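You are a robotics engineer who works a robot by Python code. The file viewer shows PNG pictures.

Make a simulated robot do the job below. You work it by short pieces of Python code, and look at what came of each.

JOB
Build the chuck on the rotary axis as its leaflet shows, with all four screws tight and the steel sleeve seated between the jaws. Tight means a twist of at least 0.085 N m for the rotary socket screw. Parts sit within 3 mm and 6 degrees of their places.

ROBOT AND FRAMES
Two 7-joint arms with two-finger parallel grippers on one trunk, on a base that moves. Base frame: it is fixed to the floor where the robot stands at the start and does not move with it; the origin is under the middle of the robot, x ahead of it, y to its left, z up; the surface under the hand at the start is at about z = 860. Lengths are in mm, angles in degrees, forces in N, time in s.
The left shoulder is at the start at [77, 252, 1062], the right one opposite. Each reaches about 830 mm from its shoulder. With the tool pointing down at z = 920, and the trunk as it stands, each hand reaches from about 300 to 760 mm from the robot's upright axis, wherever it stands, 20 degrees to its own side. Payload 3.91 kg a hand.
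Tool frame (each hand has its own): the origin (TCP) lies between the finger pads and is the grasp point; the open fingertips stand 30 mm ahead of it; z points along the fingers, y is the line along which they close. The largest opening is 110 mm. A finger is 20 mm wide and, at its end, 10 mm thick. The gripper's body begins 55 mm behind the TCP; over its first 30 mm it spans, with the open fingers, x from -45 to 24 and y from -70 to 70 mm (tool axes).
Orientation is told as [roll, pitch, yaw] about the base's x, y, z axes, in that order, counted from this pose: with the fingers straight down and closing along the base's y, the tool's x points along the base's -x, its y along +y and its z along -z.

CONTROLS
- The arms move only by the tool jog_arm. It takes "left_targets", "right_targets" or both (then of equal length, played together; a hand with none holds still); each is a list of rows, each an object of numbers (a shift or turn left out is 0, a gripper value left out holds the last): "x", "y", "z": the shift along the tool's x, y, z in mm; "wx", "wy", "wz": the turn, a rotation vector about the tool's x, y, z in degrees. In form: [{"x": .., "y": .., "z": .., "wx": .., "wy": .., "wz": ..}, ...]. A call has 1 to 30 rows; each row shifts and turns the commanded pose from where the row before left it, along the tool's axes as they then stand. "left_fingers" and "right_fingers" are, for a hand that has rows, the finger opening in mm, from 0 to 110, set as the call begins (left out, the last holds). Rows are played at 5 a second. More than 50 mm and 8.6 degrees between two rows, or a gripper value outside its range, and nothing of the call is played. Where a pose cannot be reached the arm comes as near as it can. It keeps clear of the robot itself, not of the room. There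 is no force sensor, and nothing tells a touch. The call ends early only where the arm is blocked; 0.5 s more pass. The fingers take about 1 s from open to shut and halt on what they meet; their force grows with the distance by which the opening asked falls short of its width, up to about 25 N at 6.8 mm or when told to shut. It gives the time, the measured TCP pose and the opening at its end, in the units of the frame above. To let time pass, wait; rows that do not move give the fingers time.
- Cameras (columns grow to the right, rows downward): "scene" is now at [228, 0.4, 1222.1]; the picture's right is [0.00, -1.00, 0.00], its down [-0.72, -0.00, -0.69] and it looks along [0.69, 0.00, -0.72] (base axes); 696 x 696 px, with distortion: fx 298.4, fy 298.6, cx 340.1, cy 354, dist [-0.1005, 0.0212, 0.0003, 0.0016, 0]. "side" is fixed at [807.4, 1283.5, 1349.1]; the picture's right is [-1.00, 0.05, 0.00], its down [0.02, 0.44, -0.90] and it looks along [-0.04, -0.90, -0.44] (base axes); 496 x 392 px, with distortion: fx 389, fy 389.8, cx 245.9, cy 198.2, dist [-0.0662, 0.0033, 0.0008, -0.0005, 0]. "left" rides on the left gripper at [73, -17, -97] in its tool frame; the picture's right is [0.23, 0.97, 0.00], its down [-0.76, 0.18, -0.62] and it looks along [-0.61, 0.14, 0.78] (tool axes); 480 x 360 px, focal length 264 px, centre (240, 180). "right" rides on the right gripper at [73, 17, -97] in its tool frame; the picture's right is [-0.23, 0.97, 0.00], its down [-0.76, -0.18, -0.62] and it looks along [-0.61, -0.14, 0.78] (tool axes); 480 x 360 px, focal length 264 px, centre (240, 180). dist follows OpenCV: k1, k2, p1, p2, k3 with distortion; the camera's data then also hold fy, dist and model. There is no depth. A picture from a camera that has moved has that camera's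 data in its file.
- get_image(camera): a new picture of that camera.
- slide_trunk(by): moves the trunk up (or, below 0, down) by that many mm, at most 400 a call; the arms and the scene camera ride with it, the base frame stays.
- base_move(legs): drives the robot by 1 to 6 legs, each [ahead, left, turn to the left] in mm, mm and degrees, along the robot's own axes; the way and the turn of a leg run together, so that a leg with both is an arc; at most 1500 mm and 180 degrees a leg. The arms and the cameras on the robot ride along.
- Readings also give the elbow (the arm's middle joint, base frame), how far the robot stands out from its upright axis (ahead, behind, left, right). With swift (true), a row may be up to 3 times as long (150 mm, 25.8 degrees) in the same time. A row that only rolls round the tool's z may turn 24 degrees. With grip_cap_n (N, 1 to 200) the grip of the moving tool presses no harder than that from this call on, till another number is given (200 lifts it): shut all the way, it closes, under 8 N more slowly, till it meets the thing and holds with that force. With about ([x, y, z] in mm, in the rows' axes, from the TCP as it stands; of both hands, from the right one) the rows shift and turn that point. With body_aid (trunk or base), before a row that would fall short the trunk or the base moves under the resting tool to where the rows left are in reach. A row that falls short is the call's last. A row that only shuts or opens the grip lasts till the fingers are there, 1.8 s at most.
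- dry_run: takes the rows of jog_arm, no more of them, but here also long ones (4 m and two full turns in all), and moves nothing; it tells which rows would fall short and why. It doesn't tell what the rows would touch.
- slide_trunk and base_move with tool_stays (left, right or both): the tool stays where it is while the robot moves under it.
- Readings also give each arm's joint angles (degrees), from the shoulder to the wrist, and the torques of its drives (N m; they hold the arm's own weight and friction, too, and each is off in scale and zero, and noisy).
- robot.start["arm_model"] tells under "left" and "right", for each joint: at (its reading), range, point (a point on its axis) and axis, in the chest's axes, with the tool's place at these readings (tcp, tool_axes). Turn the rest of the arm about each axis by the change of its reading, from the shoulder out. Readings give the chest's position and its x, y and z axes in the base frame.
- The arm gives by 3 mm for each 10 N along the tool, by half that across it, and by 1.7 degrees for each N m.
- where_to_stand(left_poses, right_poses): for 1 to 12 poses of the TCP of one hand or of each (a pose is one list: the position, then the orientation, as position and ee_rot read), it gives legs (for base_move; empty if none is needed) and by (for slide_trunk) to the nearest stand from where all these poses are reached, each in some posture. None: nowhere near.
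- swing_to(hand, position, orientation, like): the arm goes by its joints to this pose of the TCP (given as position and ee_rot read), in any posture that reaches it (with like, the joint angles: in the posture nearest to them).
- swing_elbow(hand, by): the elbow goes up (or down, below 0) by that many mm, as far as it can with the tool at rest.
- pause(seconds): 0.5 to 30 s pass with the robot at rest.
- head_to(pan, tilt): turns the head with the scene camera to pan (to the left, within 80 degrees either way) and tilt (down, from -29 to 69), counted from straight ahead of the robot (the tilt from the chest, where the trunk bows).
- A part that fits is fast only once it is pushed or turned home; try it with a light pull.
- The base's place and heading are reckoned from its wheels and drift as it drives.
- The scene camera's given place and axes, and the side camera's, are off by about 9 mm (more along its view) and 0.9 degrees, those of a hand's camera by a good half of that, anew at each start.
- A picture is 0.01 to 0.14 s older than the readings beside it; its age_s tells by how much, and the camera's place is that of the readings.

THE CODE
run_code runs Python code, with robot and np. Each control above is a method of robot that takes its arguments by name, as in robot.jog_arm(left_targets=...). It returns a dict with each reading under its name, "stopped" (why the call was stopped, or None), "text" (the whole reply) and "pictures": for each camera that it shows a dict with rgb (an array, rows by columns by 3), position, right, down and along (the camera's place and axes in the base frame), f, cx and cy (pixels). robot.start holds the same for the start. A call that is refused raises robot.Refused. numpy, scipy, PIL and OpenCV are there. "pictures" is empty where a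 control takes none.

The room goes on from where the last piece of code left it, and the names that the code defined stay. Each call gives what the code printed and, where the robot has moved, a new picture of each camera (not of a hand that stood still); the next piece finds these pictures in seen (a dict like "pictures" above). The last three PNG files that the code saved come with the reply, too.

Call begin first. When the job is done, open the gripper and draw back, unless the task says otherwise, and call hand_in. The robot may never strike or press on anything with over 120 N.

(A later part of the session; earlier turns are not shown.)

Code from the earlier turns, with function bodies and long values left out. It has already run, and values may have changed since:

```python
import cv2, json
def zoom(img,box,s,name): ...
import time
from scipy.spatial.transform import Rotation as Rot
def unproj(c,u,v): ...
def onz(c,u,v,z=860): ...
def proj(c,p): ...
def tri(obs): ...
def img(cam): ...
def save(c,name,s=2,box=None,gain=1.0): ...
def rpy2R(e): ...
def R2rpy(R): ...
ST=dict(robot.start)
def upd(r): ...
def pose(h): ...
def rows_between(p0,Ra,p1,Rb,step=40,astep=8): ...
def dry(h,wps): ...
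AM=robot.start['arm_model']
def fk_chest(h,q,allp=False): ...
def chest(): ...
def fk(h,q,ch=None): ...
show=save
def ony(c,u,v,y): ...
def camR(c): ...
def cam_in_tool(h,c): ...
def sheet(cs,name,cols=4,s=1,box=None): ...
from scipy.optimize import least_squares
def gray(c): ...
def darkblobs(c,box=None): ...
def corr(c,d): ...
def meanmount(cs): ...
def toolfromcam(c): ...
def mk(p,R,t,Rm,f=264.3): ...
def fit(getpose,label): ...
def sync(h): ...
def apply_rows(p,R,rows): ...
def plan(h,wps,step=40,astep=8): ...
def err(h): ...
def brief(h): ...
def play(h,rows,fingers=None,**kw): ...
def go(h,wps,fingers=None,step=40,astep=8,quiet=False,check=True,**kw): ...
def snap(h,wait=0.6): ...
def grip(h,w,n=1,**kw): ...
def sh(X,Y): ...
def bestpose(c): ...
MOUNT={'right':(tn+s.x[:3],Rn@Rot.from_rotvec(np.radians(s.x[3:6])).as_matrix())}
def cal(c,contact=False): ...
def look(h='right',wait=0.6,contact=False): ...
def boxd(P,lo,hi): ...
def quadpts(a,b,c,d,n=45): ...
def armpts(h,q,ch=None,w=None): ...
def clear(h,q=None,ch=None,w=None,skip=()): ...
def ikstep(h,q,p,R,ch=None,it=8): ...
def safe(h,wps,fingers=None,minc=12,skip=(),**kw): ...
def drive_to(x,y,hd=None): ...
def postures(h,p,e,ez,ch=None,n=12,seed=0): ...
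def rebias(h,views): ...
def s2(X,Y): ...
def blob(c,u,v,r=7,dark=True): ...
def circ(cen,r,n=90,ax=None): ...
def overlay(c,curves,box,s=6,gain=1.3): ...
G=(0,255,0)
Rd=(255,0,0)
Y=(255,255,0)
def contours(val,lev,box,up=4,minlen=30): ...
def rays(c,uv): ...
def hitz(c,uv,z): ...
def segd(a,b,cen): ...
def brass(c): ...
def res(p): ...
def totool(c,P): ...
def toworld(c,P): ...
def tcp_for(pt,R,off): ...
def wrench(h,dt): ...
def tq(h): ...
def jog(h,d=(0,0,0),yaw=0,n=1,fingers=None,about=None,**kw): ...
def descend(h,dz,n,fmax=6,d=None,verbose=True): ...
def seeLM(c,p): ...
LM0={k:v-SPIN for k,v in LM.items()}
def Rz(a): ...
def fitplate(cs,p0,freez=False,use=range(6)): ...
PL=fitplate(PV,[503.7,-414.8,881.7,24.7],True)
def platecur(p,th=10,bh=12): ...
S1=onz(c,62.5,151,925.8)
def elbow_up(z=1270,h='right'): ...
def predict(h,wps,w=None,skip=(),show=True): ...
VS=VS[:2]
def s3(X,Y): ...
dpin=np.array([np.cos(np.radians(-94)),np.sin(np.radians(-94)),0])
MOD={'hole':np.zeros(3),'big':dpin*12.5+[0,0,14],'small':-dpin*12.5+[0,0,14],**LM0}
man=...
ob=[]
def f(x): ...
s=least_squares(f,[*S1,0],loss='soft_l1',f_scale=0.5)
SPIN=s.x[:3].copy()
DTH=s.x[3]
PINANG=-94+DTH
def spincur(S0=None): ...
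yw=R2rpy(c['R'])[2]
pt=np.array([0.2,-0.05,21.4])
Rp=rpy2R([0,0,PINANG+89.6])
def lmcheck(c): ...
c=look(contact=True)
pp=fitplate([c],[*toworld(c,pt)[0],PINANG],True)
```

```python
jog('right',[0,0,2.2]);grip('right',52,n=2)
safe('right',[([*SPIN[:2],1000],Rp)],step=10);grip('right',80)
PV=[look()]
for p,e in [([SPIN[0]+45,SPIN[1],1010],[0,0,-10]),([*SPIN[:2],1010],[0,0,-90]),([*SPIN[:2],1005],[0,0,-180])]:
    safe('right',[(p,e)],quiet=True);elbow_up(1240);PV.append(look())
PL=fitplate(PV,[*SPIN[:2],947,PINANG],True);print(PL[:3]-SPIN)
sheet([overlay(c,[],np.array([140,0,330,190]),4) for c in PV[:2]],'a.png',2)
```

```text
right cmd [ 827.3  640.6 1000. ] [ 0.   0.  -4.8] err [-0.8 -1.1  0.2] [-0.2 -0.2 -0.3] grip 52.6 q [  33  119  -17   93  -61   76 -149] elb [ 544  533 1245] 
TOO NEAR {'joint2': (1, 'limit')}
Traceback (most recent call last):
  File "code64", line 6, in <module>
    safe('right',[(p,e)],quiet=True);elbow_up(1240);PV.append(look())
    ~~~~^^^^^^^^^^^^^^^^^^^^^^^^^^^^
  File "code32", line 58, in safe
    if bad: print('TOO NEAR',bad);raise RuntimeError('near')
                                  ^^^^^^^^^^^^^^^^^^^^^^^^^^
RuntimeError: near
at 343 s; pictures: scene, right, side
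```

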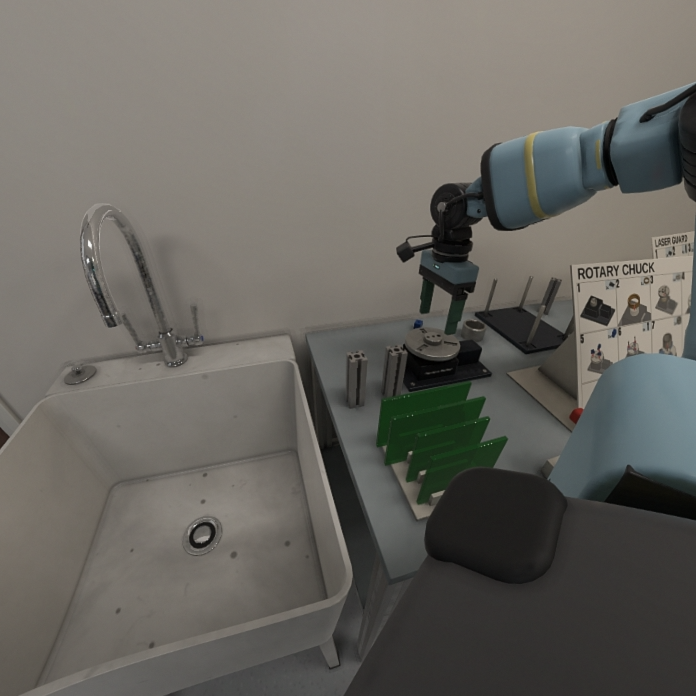

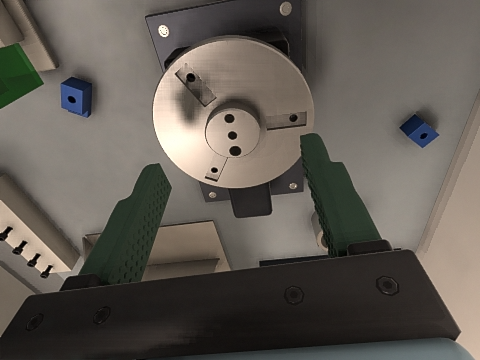

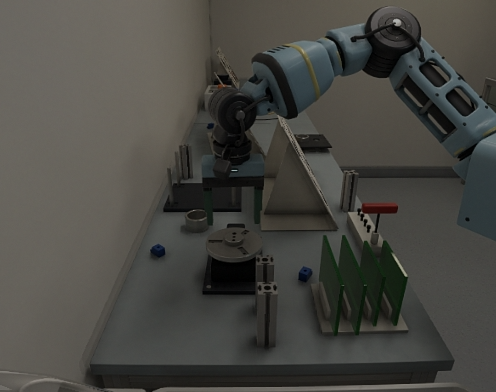

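```python
def safe(h,wps,fingers=None,minc=12,skip=(),**kw):
    near=predict(h,wps,w=fingers,skip=skip,show=False)
    bad={k:v for k,v in near.items() if v[0]<minc and k not in('joint1','joint2','joint3')}
    if bad: print('TOO NEAR',bad);raise RuntimeError('near')
    r=go(h,wps,fingers,**kw)
    n={k:v for k,v in clear(h,skip=skip).items() if v[0]<30}
    if n: print('  near now',n)
    return r
brief('right')
PL=fitplate(PV,[*SPIN[:2],947,PINANG],True);print(PL[:3]-SPIN)
sheet([overlay(c,[],np.array([140,0,330,190]),4) for c in PV[:2]],'a.png',2)
```

```text
right cmd [ 827.3  640.6 1010. ] [  0.   0. -90.] err [-0.  -0.8  1.3] [-0.1  0.1 -0.1] grip 79.4 q [ 25 132 -24  92 -45  66 -73] elb [ 542  576 1304] 
plate [827.19 640.41 947.61 -95.03] 17 0.33
[-0.16 -0.14 21.39]
at 343 s; pictures: a.png
```

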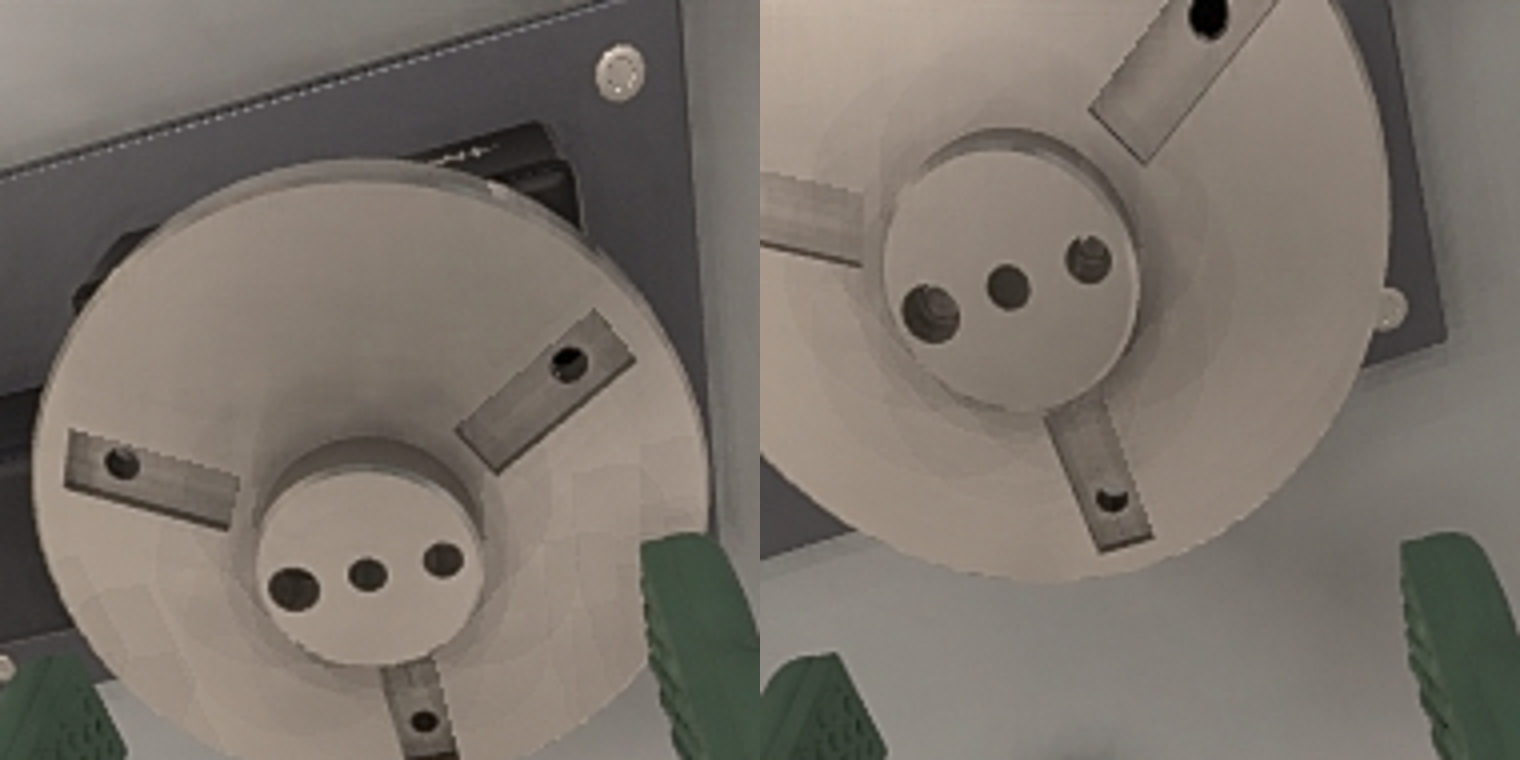

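```python
OFF=np.array([24.,11,0])
w=[([780,620,1090],[0,0,-90]),([560,560,1090],[0,0,-90]),([505,500,1060],[0,0,-90])]
predict('right',w);dry('right',w)
safe('right',w);c=look();HV=[c];show(c,'a.png',3,gain=1.2);print(clear('right'))
```

```text
pred q [119 147 -58 125 -70 115 -75] elb [ 251.  461. 1115.] ikerr 17.6 {'joint2': (0, 'limit'), 'joint6': (0, 'limit')}
right hand would fall short: row 4 (row 4: joint 2, 6 at its end (1 is at the shoulder); short by 25.0 mm and 0.0 degrees; another posture of the arm reaches the last pose; with body_aid the robot looks for a place from which the rows are in reach)
TOO NEAR {'joint6': (0, 'limit')}
Traceback (most recent call last):
  File "code66", line 5, in <module>
    safe('right',w);c=look();HV=[c];show(c,'a.png',3,gain=1.2);print(clear('right'))
    ~~~~^^^^^^^^^^^
  File "code65", line 5, in safe
    if bad: print('TOO NEAR',bad);raise RuntimeError('near')
                                  ^^^^^^^^^^^^^^^^^^^^^^^^^^
RuntimeError: near
at 343 s; pictures: scene, side
```

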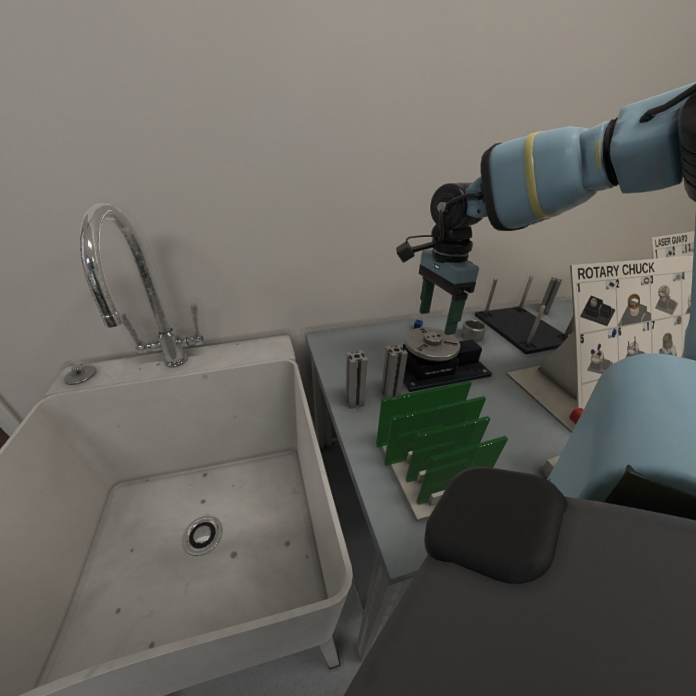

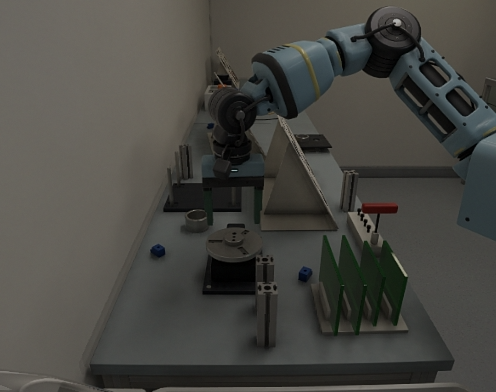

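```python
def chest_at(x,y,hd):
    cp,cR=chest();bx,by,bh=ST['robot x, y, heading'];R=Rz(hd-bh)
    return np.array([x,y,0])+R@(cp-[bx,by,0]),R@cR
def fastfk(h,q,ch):
    return fk(h,q,ch)
def bestq(h,p,ch,q0,yaw=-90):
    R=rpy2R([0,0,yaw]);rg=np.array(AM[h]['range']);mid=rg.mean(1);half=(rg[:,1]-rg[:,0])/2
    def f(q):
        pp,RR,pts,_=fk(h,q,ch);m=half-np.abs(q-mid)
        return np.r_[pp-p,200*Rot.from_matrix(R@RR.T).as_rotvec(),0.1*np.maximum(25-m[:6],0),0.01*max(1230-pts[3][2],0)]
    s=least_squares(f,np.clip(q0,rg[:,0]+1,rg[:,1]-1),bounds=(rg[:,0],rg[:,1]),max_nfev=40)
    m=(half-np.abs(s.x-mid))[:6];return s.x,np.linalg.norm(s.fun[:6]),m.min(),m.argmin()+1
T={'chuckLo':[827,640,965],'chuckHi':[870,640,1075],'keyLo':[505,578,1000],'keyHi':[505,578,1075],'scr1':[503,533,935],'scr4':[500,449,935],'scr4hi':[500,449,1040]}
t0=time.time()
for bx,by,hd in [(200,950,15),(200,950,0),(200,1020,15),(200,880,10),(170,950,20),(200,1000,5)]:
    ch=chest_at(bx,by,hd);q=np.array(ST['right_joint angles']);out=[]
    for k,p in T.items():
        q1,e,m,j=bestq('right',np.array(p,float),ch,q);cl=clear('right',q1,ch,20)
        out.append(f"{k}:{m:.0f}(j{j}){'!' if e>1 else ''} L{cl['leaf1'][0]} z{fk('right',q1,ch)[2][3][2]:.0f}")
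    print(bx,by,hd,' | '.join(out))
print(time.time()-t0)
```

```text
200 950 15 chuckLo:24(j2) L53 z1215 | chuckHi:18(j2) L90 z1228 | keyLo:0(j4)! L92 z1180 | keyHi:5(j4) L131 z1209 | scr1:0(j4) L48 z1171 | scr4:9(j2) L46 z1172 | scr4hi:9(j2) L100 z1186
200 950 0 chuckLo:5(j2) L49 z1164 | chuckHi:0(j2)! L74 z1177 | keyLo:4(j4) L99 z1268 | keyHi:11(j4) L131 z1271 | scr1:6(j4) L48 z1260 | scr4:17(j4) L46 z1245 | scr4hi:22(j4) L100 z1238
200 1020 15 chuckLo:25(j2) L83 z1227 | chuckHi:20(j2) L119 z1231 | keyLo:7(j4) L99 z1167 | keyHi:11(j2) L131 z1202 | scr1:10(j2) L48 z1172 | scr4:10(j2) L46 z1181 | scr4hi:9(j2) L100 z1192
200 880 10 chuckLo:16(j2) L13 z1178 | chuckHi:5(j2) L65 z1217 | keyLo:0(j4)! L80 z1268 | keyHi:1(j4) L131 z1255 | scr1:0(j4)! L25 z1256 | scr4:3(j4) L46 z1192 | scr4hi:9(j4) L100 z1200
170 950 20 chuckLo:25(j2) L65 z1225 | chuckHi:20(j2) L102 z1230 | keyLo:1(j4) L99 z1168 | keyHi:8(j4) L131 z1203 | scr1:4(j4) L48 z1167 | scr4:7(j2) L46 z1172 | scr4hi:6(j2) L100 z1184
200 1000 5 chuckLo:17(j2) L63 z1176 | chuckHi:4(j2) L114 z1210 | keyLo:7(j4) L99 z1225 | keyHi:14(j4) L131 z1239 | scr1:10(j4) L48 z1219 | scr4:23(j2) L46 z1210 | scr4hi:22(j2) L100 z1212
1.866687536239624
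at 343 s; pictures: none, as the robot has not moved
```

```python
for bx,by,hd in [(200,1060,5),(200,1060,12),(200,1100,5),(200,1100,12),(200,1140,12),(230,1120,0),(230,1120,8),(230,1160,5),(180,1080,15)]:
    ch=chest_at(bx,by,hd);q=np.array(ST['right_joint angles']);out=[]
    for k,p in T.items():
        q1,e,m,j=bestq('right',np.array(p,float),ch,q);cl=clear('right',q1,ch,20)
        out.append(f"{k}:{m:.0f}(j{j}){'!' if e>1 else ''} L{cl['leaf1'][0]} z{fk('right',q1,ch)[2][3][2]:.0f}")
    print(bx,by,hd,' | '.join(out))
```

```text
200 1060 5 chuckLo:20(j2) L86 z1176 | chuckHi:5(j2) L142 z1206 | keyLo:15(j4) L99 z1210 | keyHi:21(j2) L131 z1232 | scr1:20(j4) L48 z1212 | scr4:23(j2) L46 z1215 | scr4hi:22(j2) L100 z1214
200 1060 12 chuckLo:24(j2) L95 z1216 | chuckHi:17(j2) L136 z1222 | keyLo:14(j4) L99 z1174 | keyHi:14(j2) L131 z1211 | scr1:14(j2) L48 z1181 | scr4:15(j2) L46 z1190 | scr4hi:14(j2) L100 z1200
200 1100 5 chuckLo:20(j2) L101 z1176 | chuckHi:3(j2) L151 z1198 | keyLo:22(j4) L99 z1206 | keyHi:21(j2) L131 z1231 | scr1:23(j2) L48 z1212 | scr4:24(j2) L46 z1221 | scr4hi:23(j2) L100 z1217
200 1100 12 chuckLo:24(j2) L108 z1217 | chuckHi:17(j2) L152 z1219 | keyLo:15(j2) L99 z1174 | keyHi:13(j2) L131 z1213 | scr1:15(j2) L48 z1185 | scr4:17(j2) L46 z1197 | scr4hi:16(j2) L100 z1204
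200 1140 12 chuckLo:24(j2) L122 z1214 | chuckHi:15(j2) L152 z1209 | keyLo:15(j2) L99 z1176 | keyHi:13(j2) L131 z1216 | scr1:16(j2) L48 z1190 | scr4:19(j2) L46 z1206 | scr4hi:18(j2) L100 z1209
230 1120 0 chuckLo:18(j2) L102 z1171 | chuckHi:1(j2) L151 z1200 | keyLo:23(j4) L99 z1218 | keyHi:22(j2) L131 z1237 | scr1:24(j2) L48 z1224 | scr4:25(j2) L46 z1236 | scr4hi:25(j2) L100 z1229
230 1120 8 chuckLo:24(j2) L108 z1215 | chuckHi:16(j2) L152 z1221 | keyLo:16(j2) L99 z1176 | keyHi:14(j2) L131 z1215 | scr1:16(j2) L48 z1188 | scr4:19(j2) L46 z1201 | scr4hi:18(j2) L100 z1207
230 1160 5 chuckLo:23(j2) L119 z1196 | chuckHi:9(j2) L152 z1203 | keyLo:20(j2) L99 z1187 | keyHi:17(j2) L131 z1225 | scr1:21(j2) L48 z1203 | scr4:24(j2) L46 z1222 | scr4hi:23(j2) L100 z1217
180 1080 15 chuckLo:25(j2) L107 z1219 | chuckHi:17(j2) L152 z1219 | keyLo:14(j2) L99 z1173 | keyHi:12(j2) L131 z1210 | scr1:13(j2) L48 z1182 | scr4:15(j2) L46 z1194 | scr4hi:14(j2) L100 z1201
at 343 s; pictures: none, as the robot has not moved
```

```python
safe('right',[([790,680,1090],[0,0,-70]),([740,740,1130],[0,0,-50])])
drive_to(190,1100,12)
upd(robot.head_to(pan=-50,tilt=35));brief('right');print(clear('right'))
w=[([600,600,1090],[0,0,-90]),([510,500,1050],[0,0,-90])]
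predict('right',w);dry('right',w)
```

```text
right cmd [ 740.  740. 1130.] [  0.   0. -50.] err [-0.8  0.3  1.3] [-0.4 -0.1  0.1] grip 79.4 q [ 40 132  -3 106 -48  88 -89] elb [ 494  556 1313] 
base [193.1, 1102.9, 11.2] None chest [244.4, 1115.5, 1104.0]
right cmd [ 646.9  713.5 1131.5] [ -0.1  -0.2 -70.4] err [ 0.   0.  -0.1] [0. 0. 0.] grip 79.4 q [ 40 132  -3 106 -48  88 -89] elb [ 350  625 1316] 
{'leaf1': (211, 'body'), 'leaf2': (690, 'body'), 'post1': (143, 'finger'), 'post2': (165, 'finger'), 'panes': (114, 'finger'), 'key': (159, 'finger'), 'post3': (332, 'finger'), 'wall': (322, 'body'), 'tap': (325, 'cam'), 'rods': (359, 'finger'), 'orange': (1269, 'body'), 'bush': (1175, 'body')}
pred q [  76  136  -56  103  -61   83 -104] elb [ 218.  598. 1261.] ikerr 0.0 {'key': (48, 'finger')}
every row is in reach
at 351 s; pictures: scene, right, left, side
```

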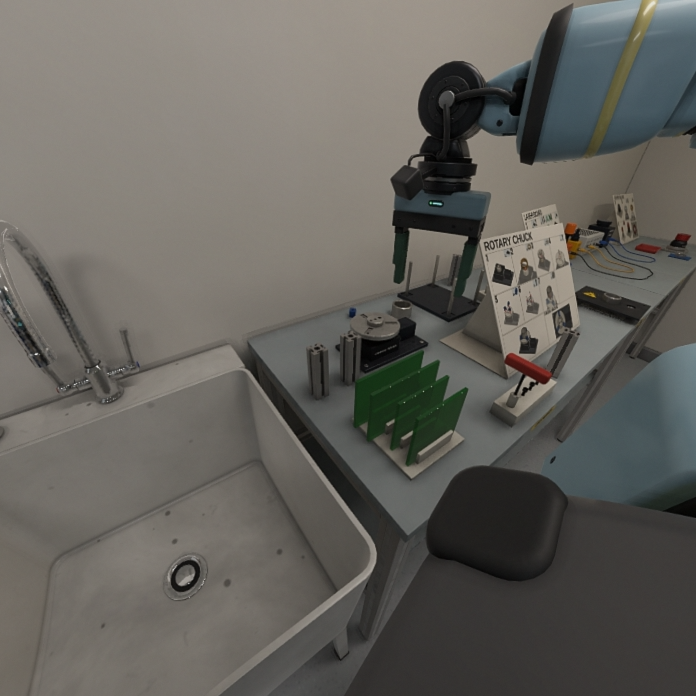

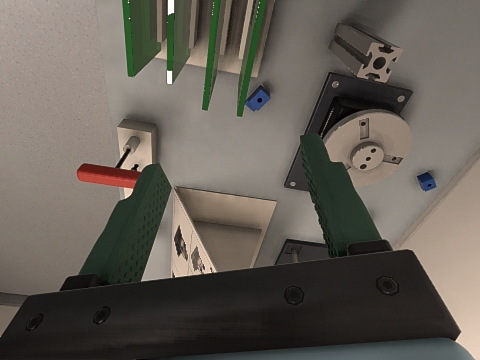

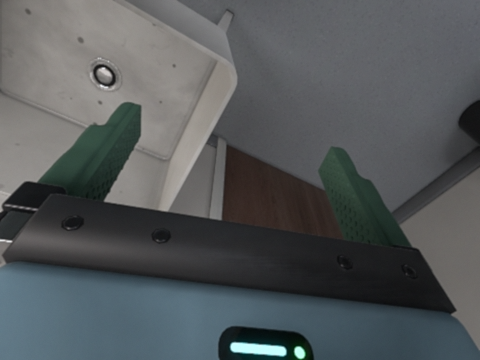

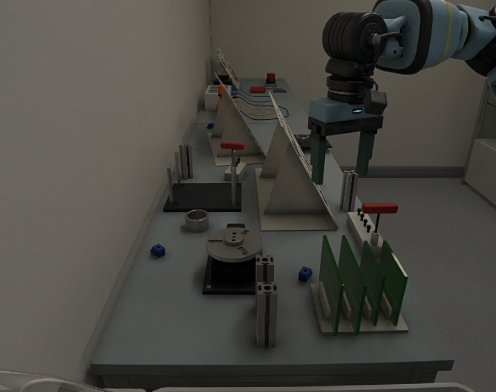

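```python
c=look();S2=onz(c,369,156,947.5);print(S2,onz(c,380,64,971));OFF=OFF+np.r_[(S2-PL[:3])[:2],0];print(OFF)
safe('right',[([600,600,1090],[0,0,-90]),([505,500,1060],[0,0,-90])]);HV=[look()]
show(HV[0],'a.png',3,gain=1.2)
```

```text
[821.67 636.34 947.5 ] [775.08 747.64 971.  ]
[18.48  6.93  0.  ]
right cmd [ 505.  500. 1060.] [  0.   0. -90.] err [-1.2  0.6 -1.7] [ 0.1 -0.1 -0.1] grip 79.4 q [  76  136  -55  103  -60   85 -104] elb [ 211  598 1261]
at 354 s; pictures: scene, right, side, a.png
```

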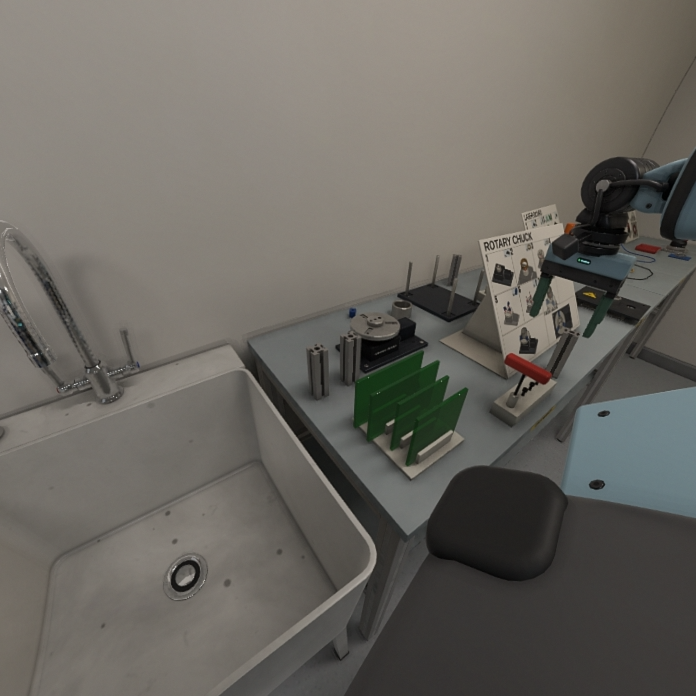

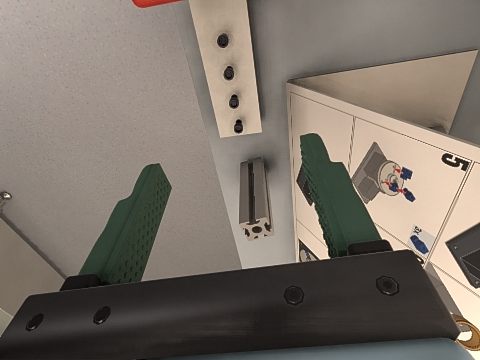

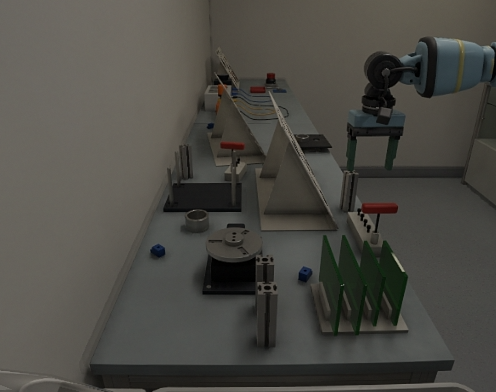

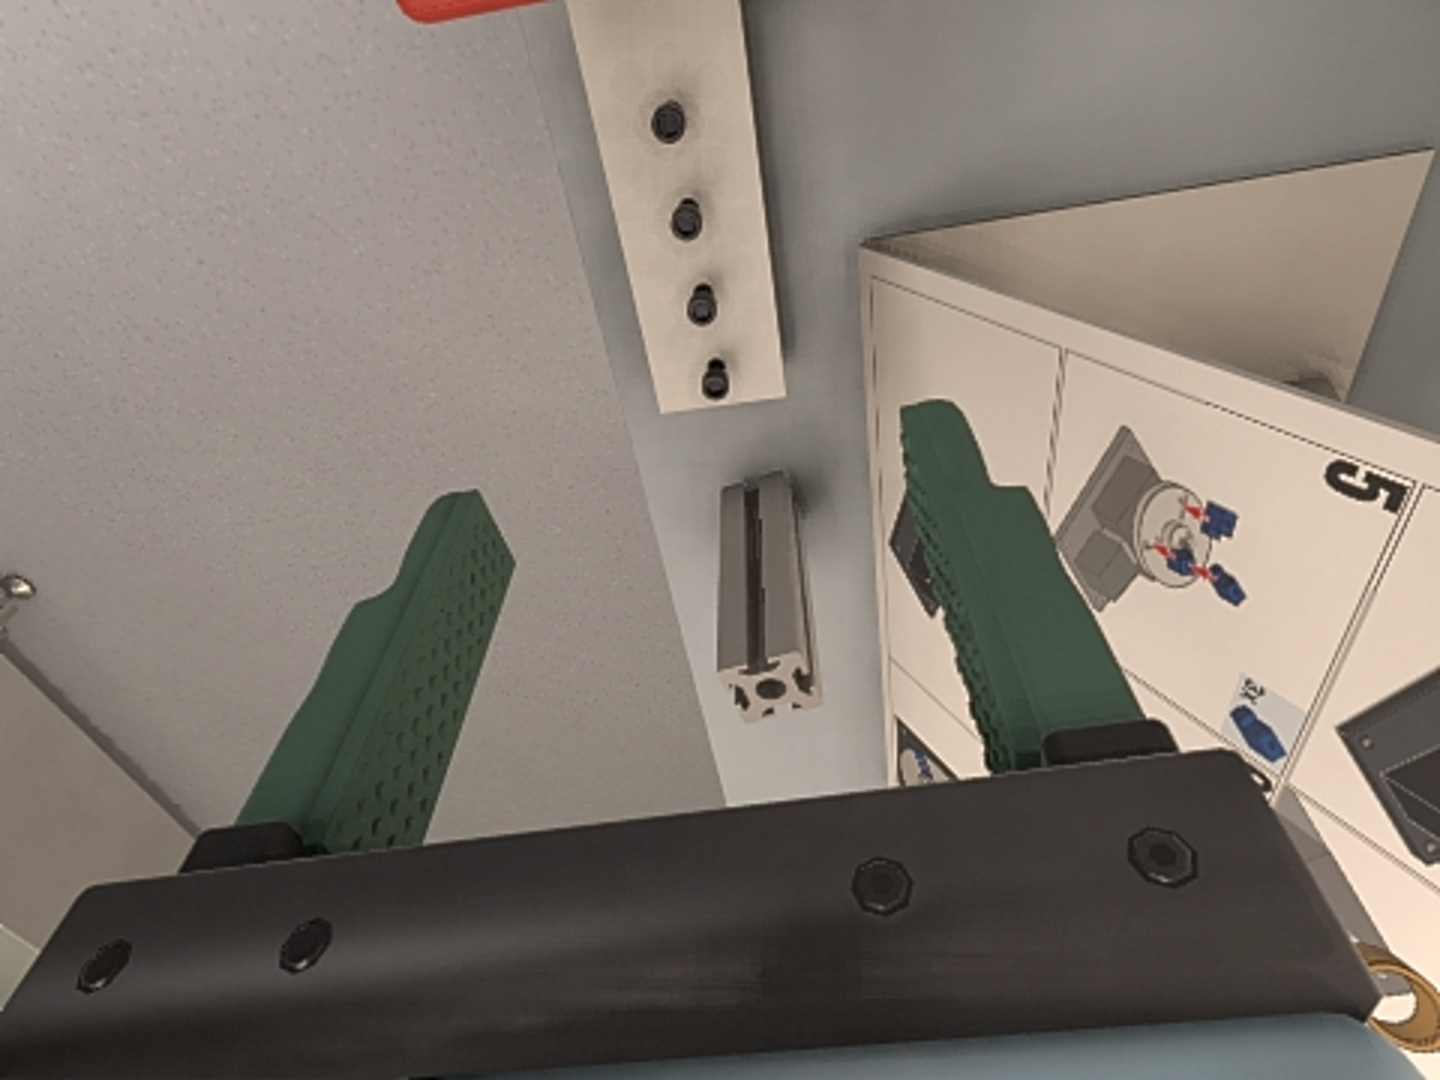

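```python
c=HV[0];print([onz(c,u/3,v/3,906).round(1) for u,v in((668,122),(686,221),(702,308),(715,383))], onz(c,771/3,688/3,971))
for p,e in [([497,480,975],[0,0,-90]),([495,485,975],[0,0,-50]),([470,480,985],[0,-20,-30])]:
    safe('right',[(p,e)],fingers=70);HV.append(look())
sheet(HV[1:],'a.png',3,2.6,(130,0,330,200))
```

```text
[array([503.5, 541.3, 906. ]), array([501.4, 513.8, 906. ]), array([499.4, 486. , 906. ]), array([497.2, 458.7, 906. ])] [497.55 372.   971.  ]
right cmd [497. 480. 975.] [  0.   0. -90.] err [-2.1 -1.1 -2. ] [-0.1  0.  -0.1] grip 69.1 q [  79  133  -69  105  -66   74 -105] elb [ 212  586 1239] 
right cmd [495. 485. 975.] [  0.   0. -50.] err [-2.1  0.3 -1.3] [-0.1 -0.1 -0. ] grip 69.1 q [  84  132  -69  106  -69   77 -143] elb [ 205  579 1222] 
right cmd [470. 480. 985.] [ -0. -20. -30.] err [-1.6  0.3 -1.9] [ 0.2 -0.2  0.2] grip 69.1 q [ 100  145  -76  118  -81   64 -162] elb [ 121  614 1191]
at 359 s; pictures: scene, right, side, a.png
```

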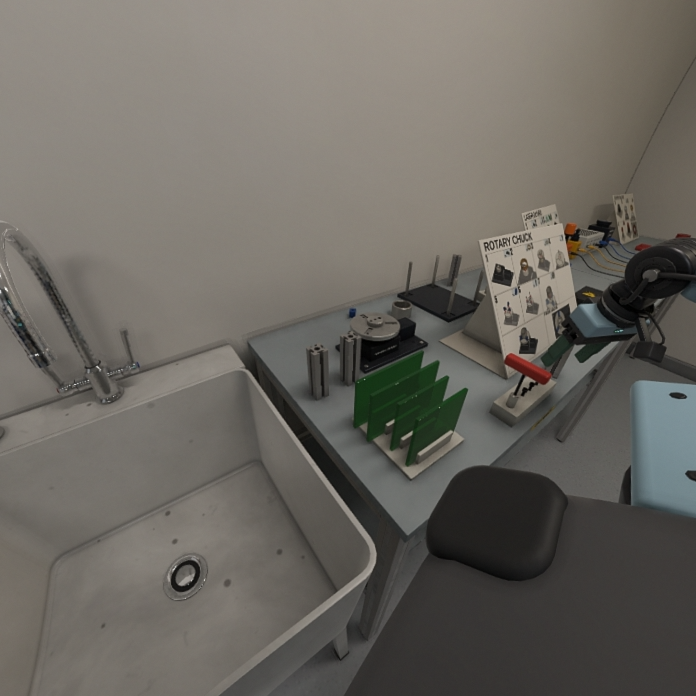

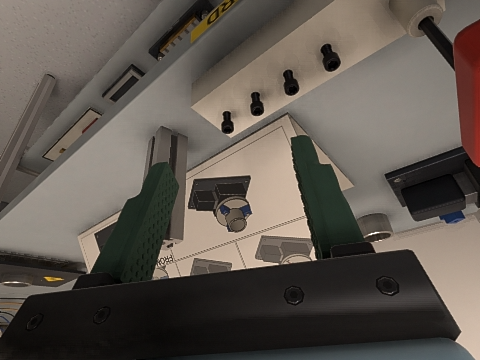

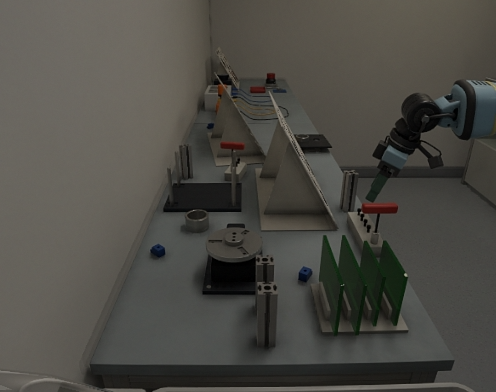

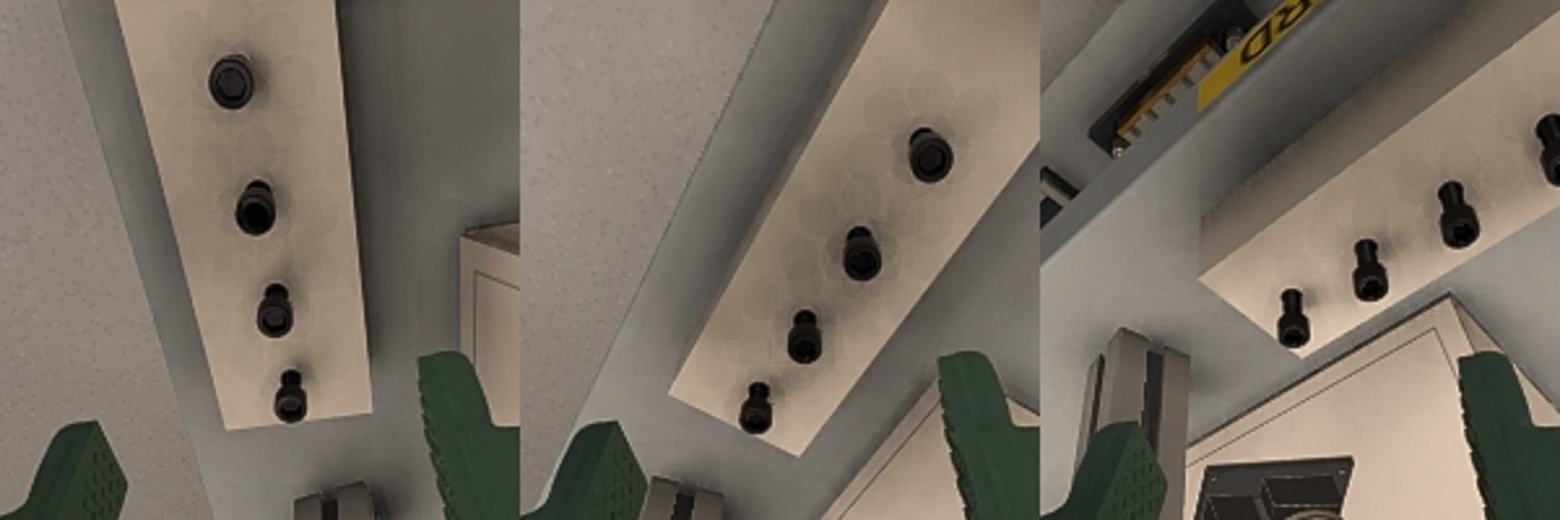

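```python
rebias('right',HV)
def darkcontour(c,u,v,R=20,frac=0.5):
    g=gray(c);box=np.array([max(u-R,0),max(v-R,0),u+R,v+R]).astype(int);sub=g[box[1]:box[3],box[0]:box[2]]
    lo=np.percentile(sub,4);hi=np.percentile(sub,45);lev=lo+frac*(hi-lo)
    cs=contours(-g,-lev,box,minlen=15)
    cs=[k for k in cs if cv2.pointPolygonTest(k.astype(np.float32),(float(u),float(v)),True)>-2]
    return cs[0] if cs else None
SC=np.array([[502,541],[500,513.5],[498,486],[496,458.5]])
dat=[]
for c in HV:
    for i in range(4):
        u,v=proj(c,[*SC[i],903]);k=darkcontour(c,u,v)
        if k is not None and len(k)<70: dat.append((c,i,k))
print(len(dat),[len(d[2]) for d in dat])
def screwsd(c,k,xy,zt,hh,rh,z0,rs):
    return np.minimum(segd(hitz(c,k,zt),hitz(c,k,zt-hh),xy)-rh,segd(hitz(c,k,zt-hh),hitz(c,k,z0),xy)-rs)
def f(p): return np.concatenate([screwsd(c,k,p[2*i:2*i+2],p[8+i],*p[12:16]) for c,i,k in dat])
s=least_squares(f,np.r_[SC.ravel(),[906]*4,6,4.3,890,2.5],loss='soft_l1',f_scale=0.3);print(s.x,np.median(abs(s.fun)))
SCR=np.c_[s.x[:8].reshape(4,2),s.x[8:12]];SP=s.x[12:]
def screwcur(p,hh=None,z0=None): 
    hh=hh or SP[0];p=np.array(p);return [(circ(p,SP[1]),G),(circ(p-[0,0,hh],SP[1]),Y)]+([(circ([*p[:2],z0],2.5),Rd)] if z0 else [])
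cur=sum([screwcur(p,z0=SP[2]) for p in SCR],[])
sheet([overlay(HV[1],cur,np.array([190,10,280,110]),8,2.2),overlay(HV[3],cur,np.array([215,45,305,145]),8,2.2)],'a.png',2)
```

```text
bias [-2.12 -0.15 -1.37] [-0.06 -0.05 -0.07] [-0.07 -0.13  0.1 ]
16 [19, 18, 18, 18, 31, 26, 26, 26, 28, 27, 26, 25, 35, 32, 30, 28]
[502.   540.57 499.83 512.71 497.76 484.83 495.65 456.89 904.38 904.36
 904.42 904.35   5.33   4.61 887.6    3.13] 0.17270130092169733
at 359 s; pictures: a.png
```

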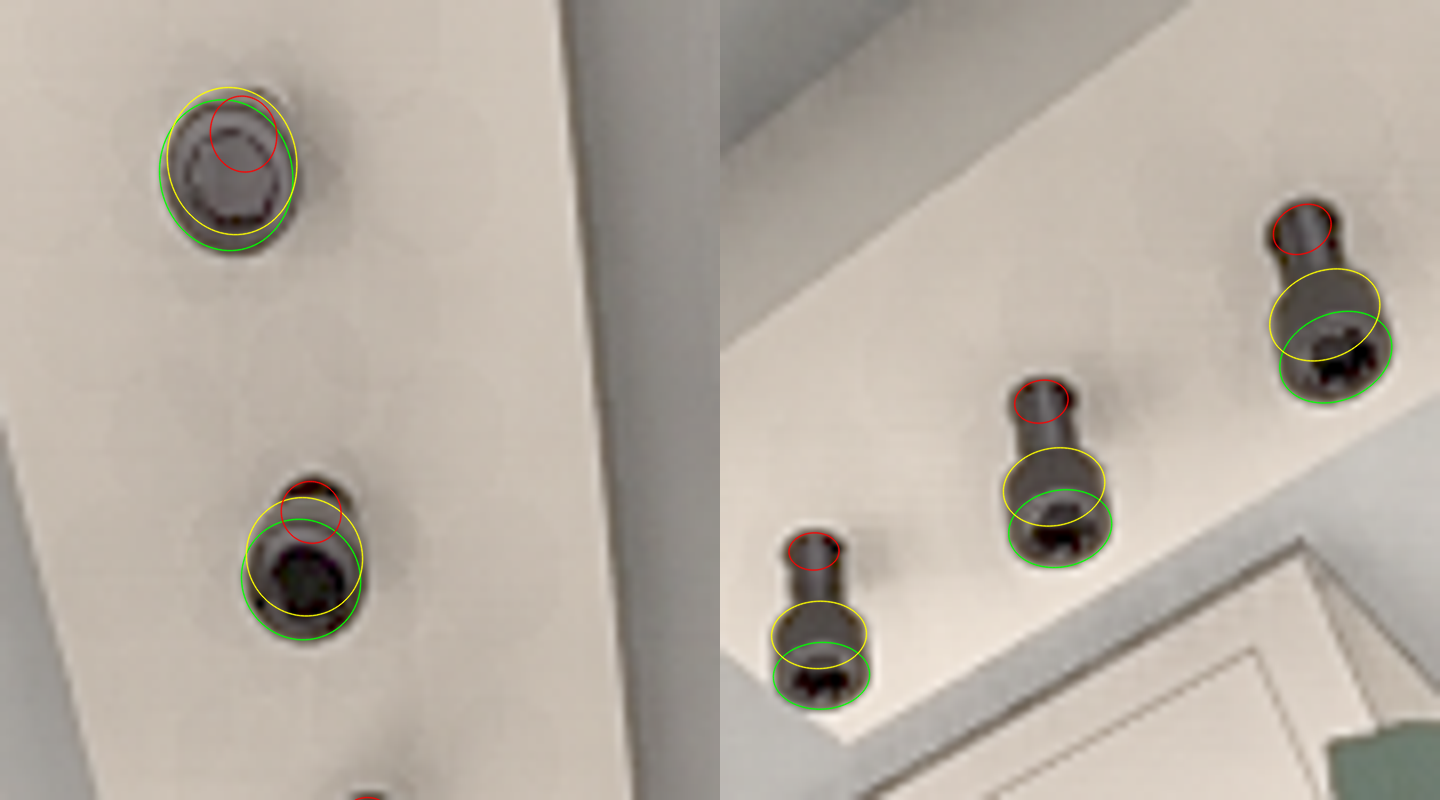

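```python
Rs=rpy2R([0,0,-94])
def fitscrew(c,p,z0=887.6,R=22):
    u,v=proj(c,np.array(p)-[0,0,3]);k=darkcontour(c,u,v,R)
    s=least_squares(lambda x:screwsd(c,k,x,p[2],SP[0],SP[1],z0,SP[3]),p[:2],loss='soft_l1',f_scale=0.2)
    return np.r_[s.x,p[2]],np.median(abs(s.fun))
safe('right',[([490,470,985],Rs),([*SCR[3][:2],955],Rs)],fingers=34)
safe('right',[([*SCR[3][:2],938],Rs)],step=8)
c=look();p,e=fitscrew(c,SCR[3],R=16);print(p,e,totool(c,p))
save(overlay(c,screwcur(p,z0=887.6),np.array([170,100,290,200]),8,1.8),'a.png',1)
```

```text
right cmd [495.6 456.9 955. ] [  0.   0. -94.] err [2.  0.1 0.5] [0.1 0.2 0.3] grip 33.4 q [  82  130  -72  100  -68   74 -104] elb [ 221  574 1222] 
right cmd [495.6 456.9 938. ] [  0.   0. -94.] err [0.4 0.2 0.2] [-0.1  0.2  0.4] grip 33.4 q [  83  129  -74  100  -70   72 -104] elb [ 222  572 1213] 
  near now {'key': (25, 'cam')}
[496.19 457.41 904.35] 0.09145866027447669 [[ 0.66  0.58 33.76]]
at 363 s; pictures: scene, right, side, a.png
```

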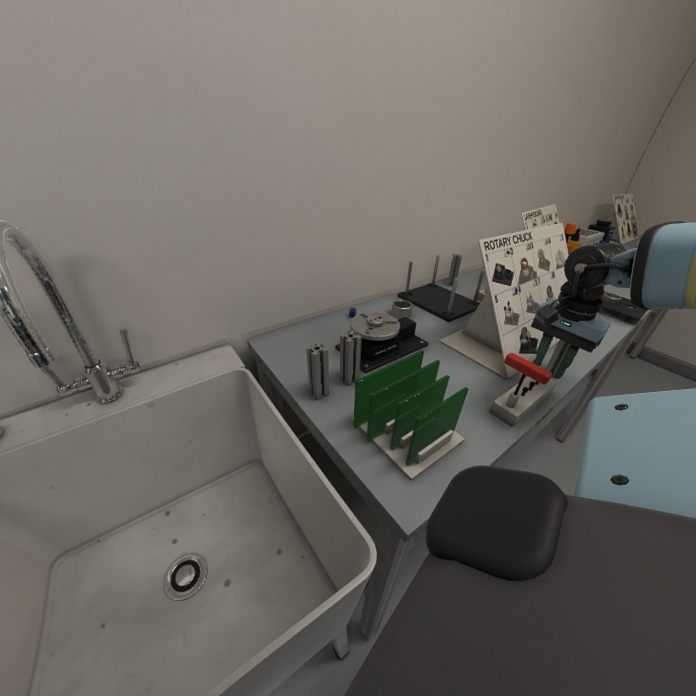

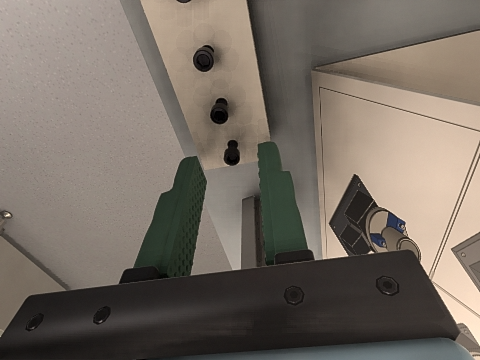

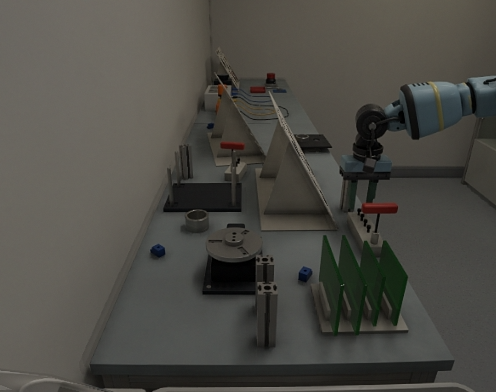

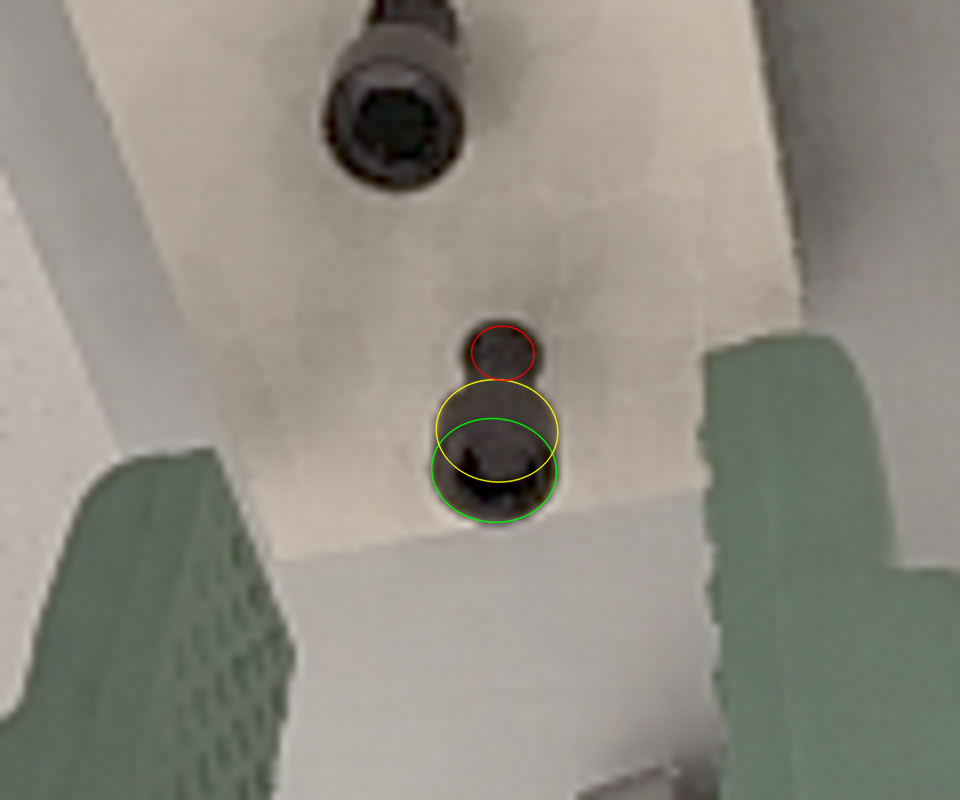

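```python
d=p[:2]-c['P'][:2]
jog('right',[d[0],d[1],-11],n=3)
print(grip('right',13));c0=look();print(grip('right',0,n=3));c1=look()
o=descend('right',0,3,d=[0,0,3],verbose=True)
c2=look();jog('right',[0,0,12],n=3);c3=look();jog('right',[0,0,15],n=3);c4=look();brief('right')
sheet([overlay(c,[],np.array([200,110,265,200]),5,1.8) for c in(c0,c1,c2,c3,c4)],'a.png',5)
```

```text
12.6
8.9
z 930.0 err [ 0.9 -0.2  0.1] F [0. 0. 0.] M [0. 0. 0.]
z 933.0 err [0.4 0.7 0.9] F [ 0.6 -1.  -0.7] M [0.2  0.11 0.02]
z 936.0 err [0.6 0.4 0.3] F [-1.3  1.1 -1.3] M [-0.38 -0.34 -0.02]
right cmd [496.1 457.5 963. ] [  0.   0. -94.] err [ 1.3  0.  -1.8] [0.2 0.2 0.1] grip 8.9 q [  82  130  -71  100  -68   75 -104] elb [ 223  576 1221]
at 373 s; pictures: scene, right, side, a.png
```

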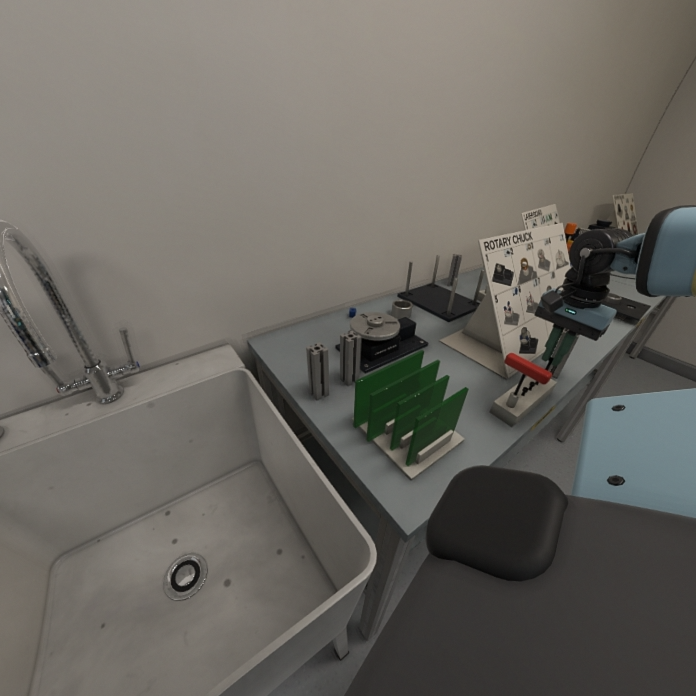

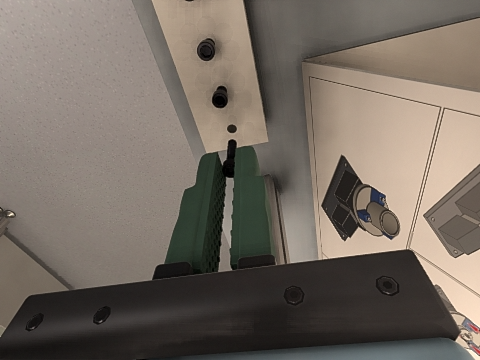

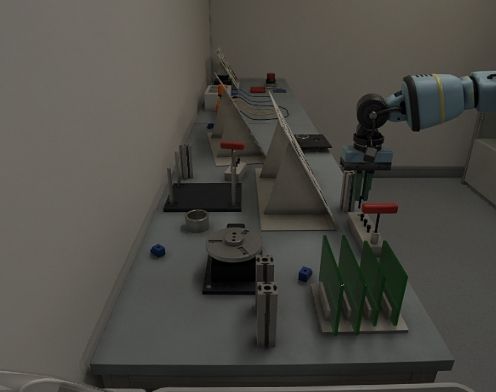

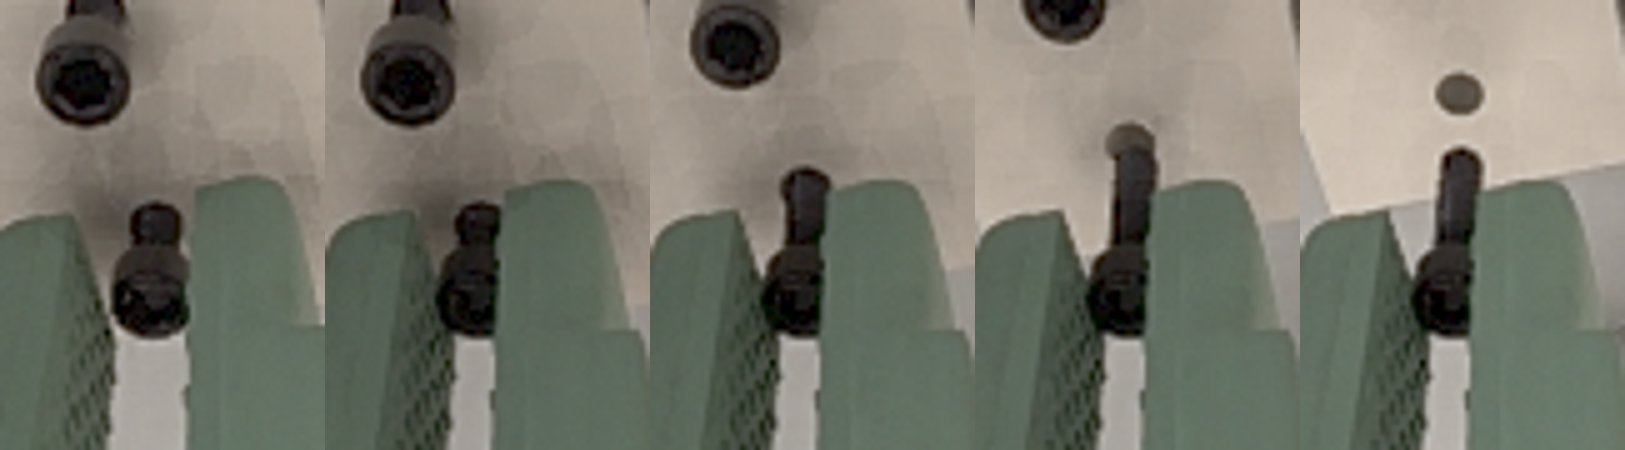

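```python
def toolcam(c,h='right'):
    o=mk(np.zeros(3),np.eye(3),*MOUNT[h]);o['rgb']=c['rgb'];return o
ct=toolcam(c4)
def tipfit(c,zt=None,x0=None):
    ct=toolcam(c);g=gray(c);box=np.array([222,130,242,152])
    sub=g[box[1]:box[3],box[0]:box[2]];lo=np.percentile(sub,5);bg=np.median(g[136:146,222:226]);lev=(lo+bg)/2
    ks=contours(-g,-lev,box,minlen=5,up=4);return ct,ks
for L in(20,22,25,30): print(L,proj(ct,[2.5,0,22.6+5.5+L]),proj(ct,[2.0,0,22.6+5.5+L]))
cur=[(circ([0,0,22.6],4.5),G),(circ([0,0,28.1],4.5),Y),(circ([0,0,48.1],2.5),Rd)]
save(overlay(ct,cur,np.array([210,125,255,185]),16,1.8),'a.png',1)
safe('right',[([*SCR[3][:2],1050],Rs),([600,600,1080],Rs),([790,636,1060],[0,0,-70]),([821.7,636,1030],[0,0,-60])],step=30);elbow_up(1240);brief('right')
PV=[look()];PL=fitplate(PV,[*S2[:2],947.5,-95])
```

```text
20 [230.53 143.43] [230.73 144.1 ]
22 [230.66 141.8 ] [230.86 142.47]
25 [230.85 139.42] [231.05 140.08]
30 [231.16 135.59] [231.35 136.24]
right cmd [ 821.7  636.  1030. ] [  0.   0. -60.] err [1.3 0.6 1.3] [ 0.1 -0.2  0.3] grip 8.9 q [  -9  128   21   63  -53   83 -119] elb [ 514  654 1240] 
right cmd [ 821.7  636.  1030. ] [  0.   0. -60.] err [1.3 0.6 1.3] [ 0.1 -0.2  0.3] grip 8.9 q [  -9  128   21   63  -53   83 -119] elb [ 514  654 1240] 
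plate [819.75 633.12 947.5  -95.85] 5 0.18
at 378 s; pictures: scene, right, side, a.png
```

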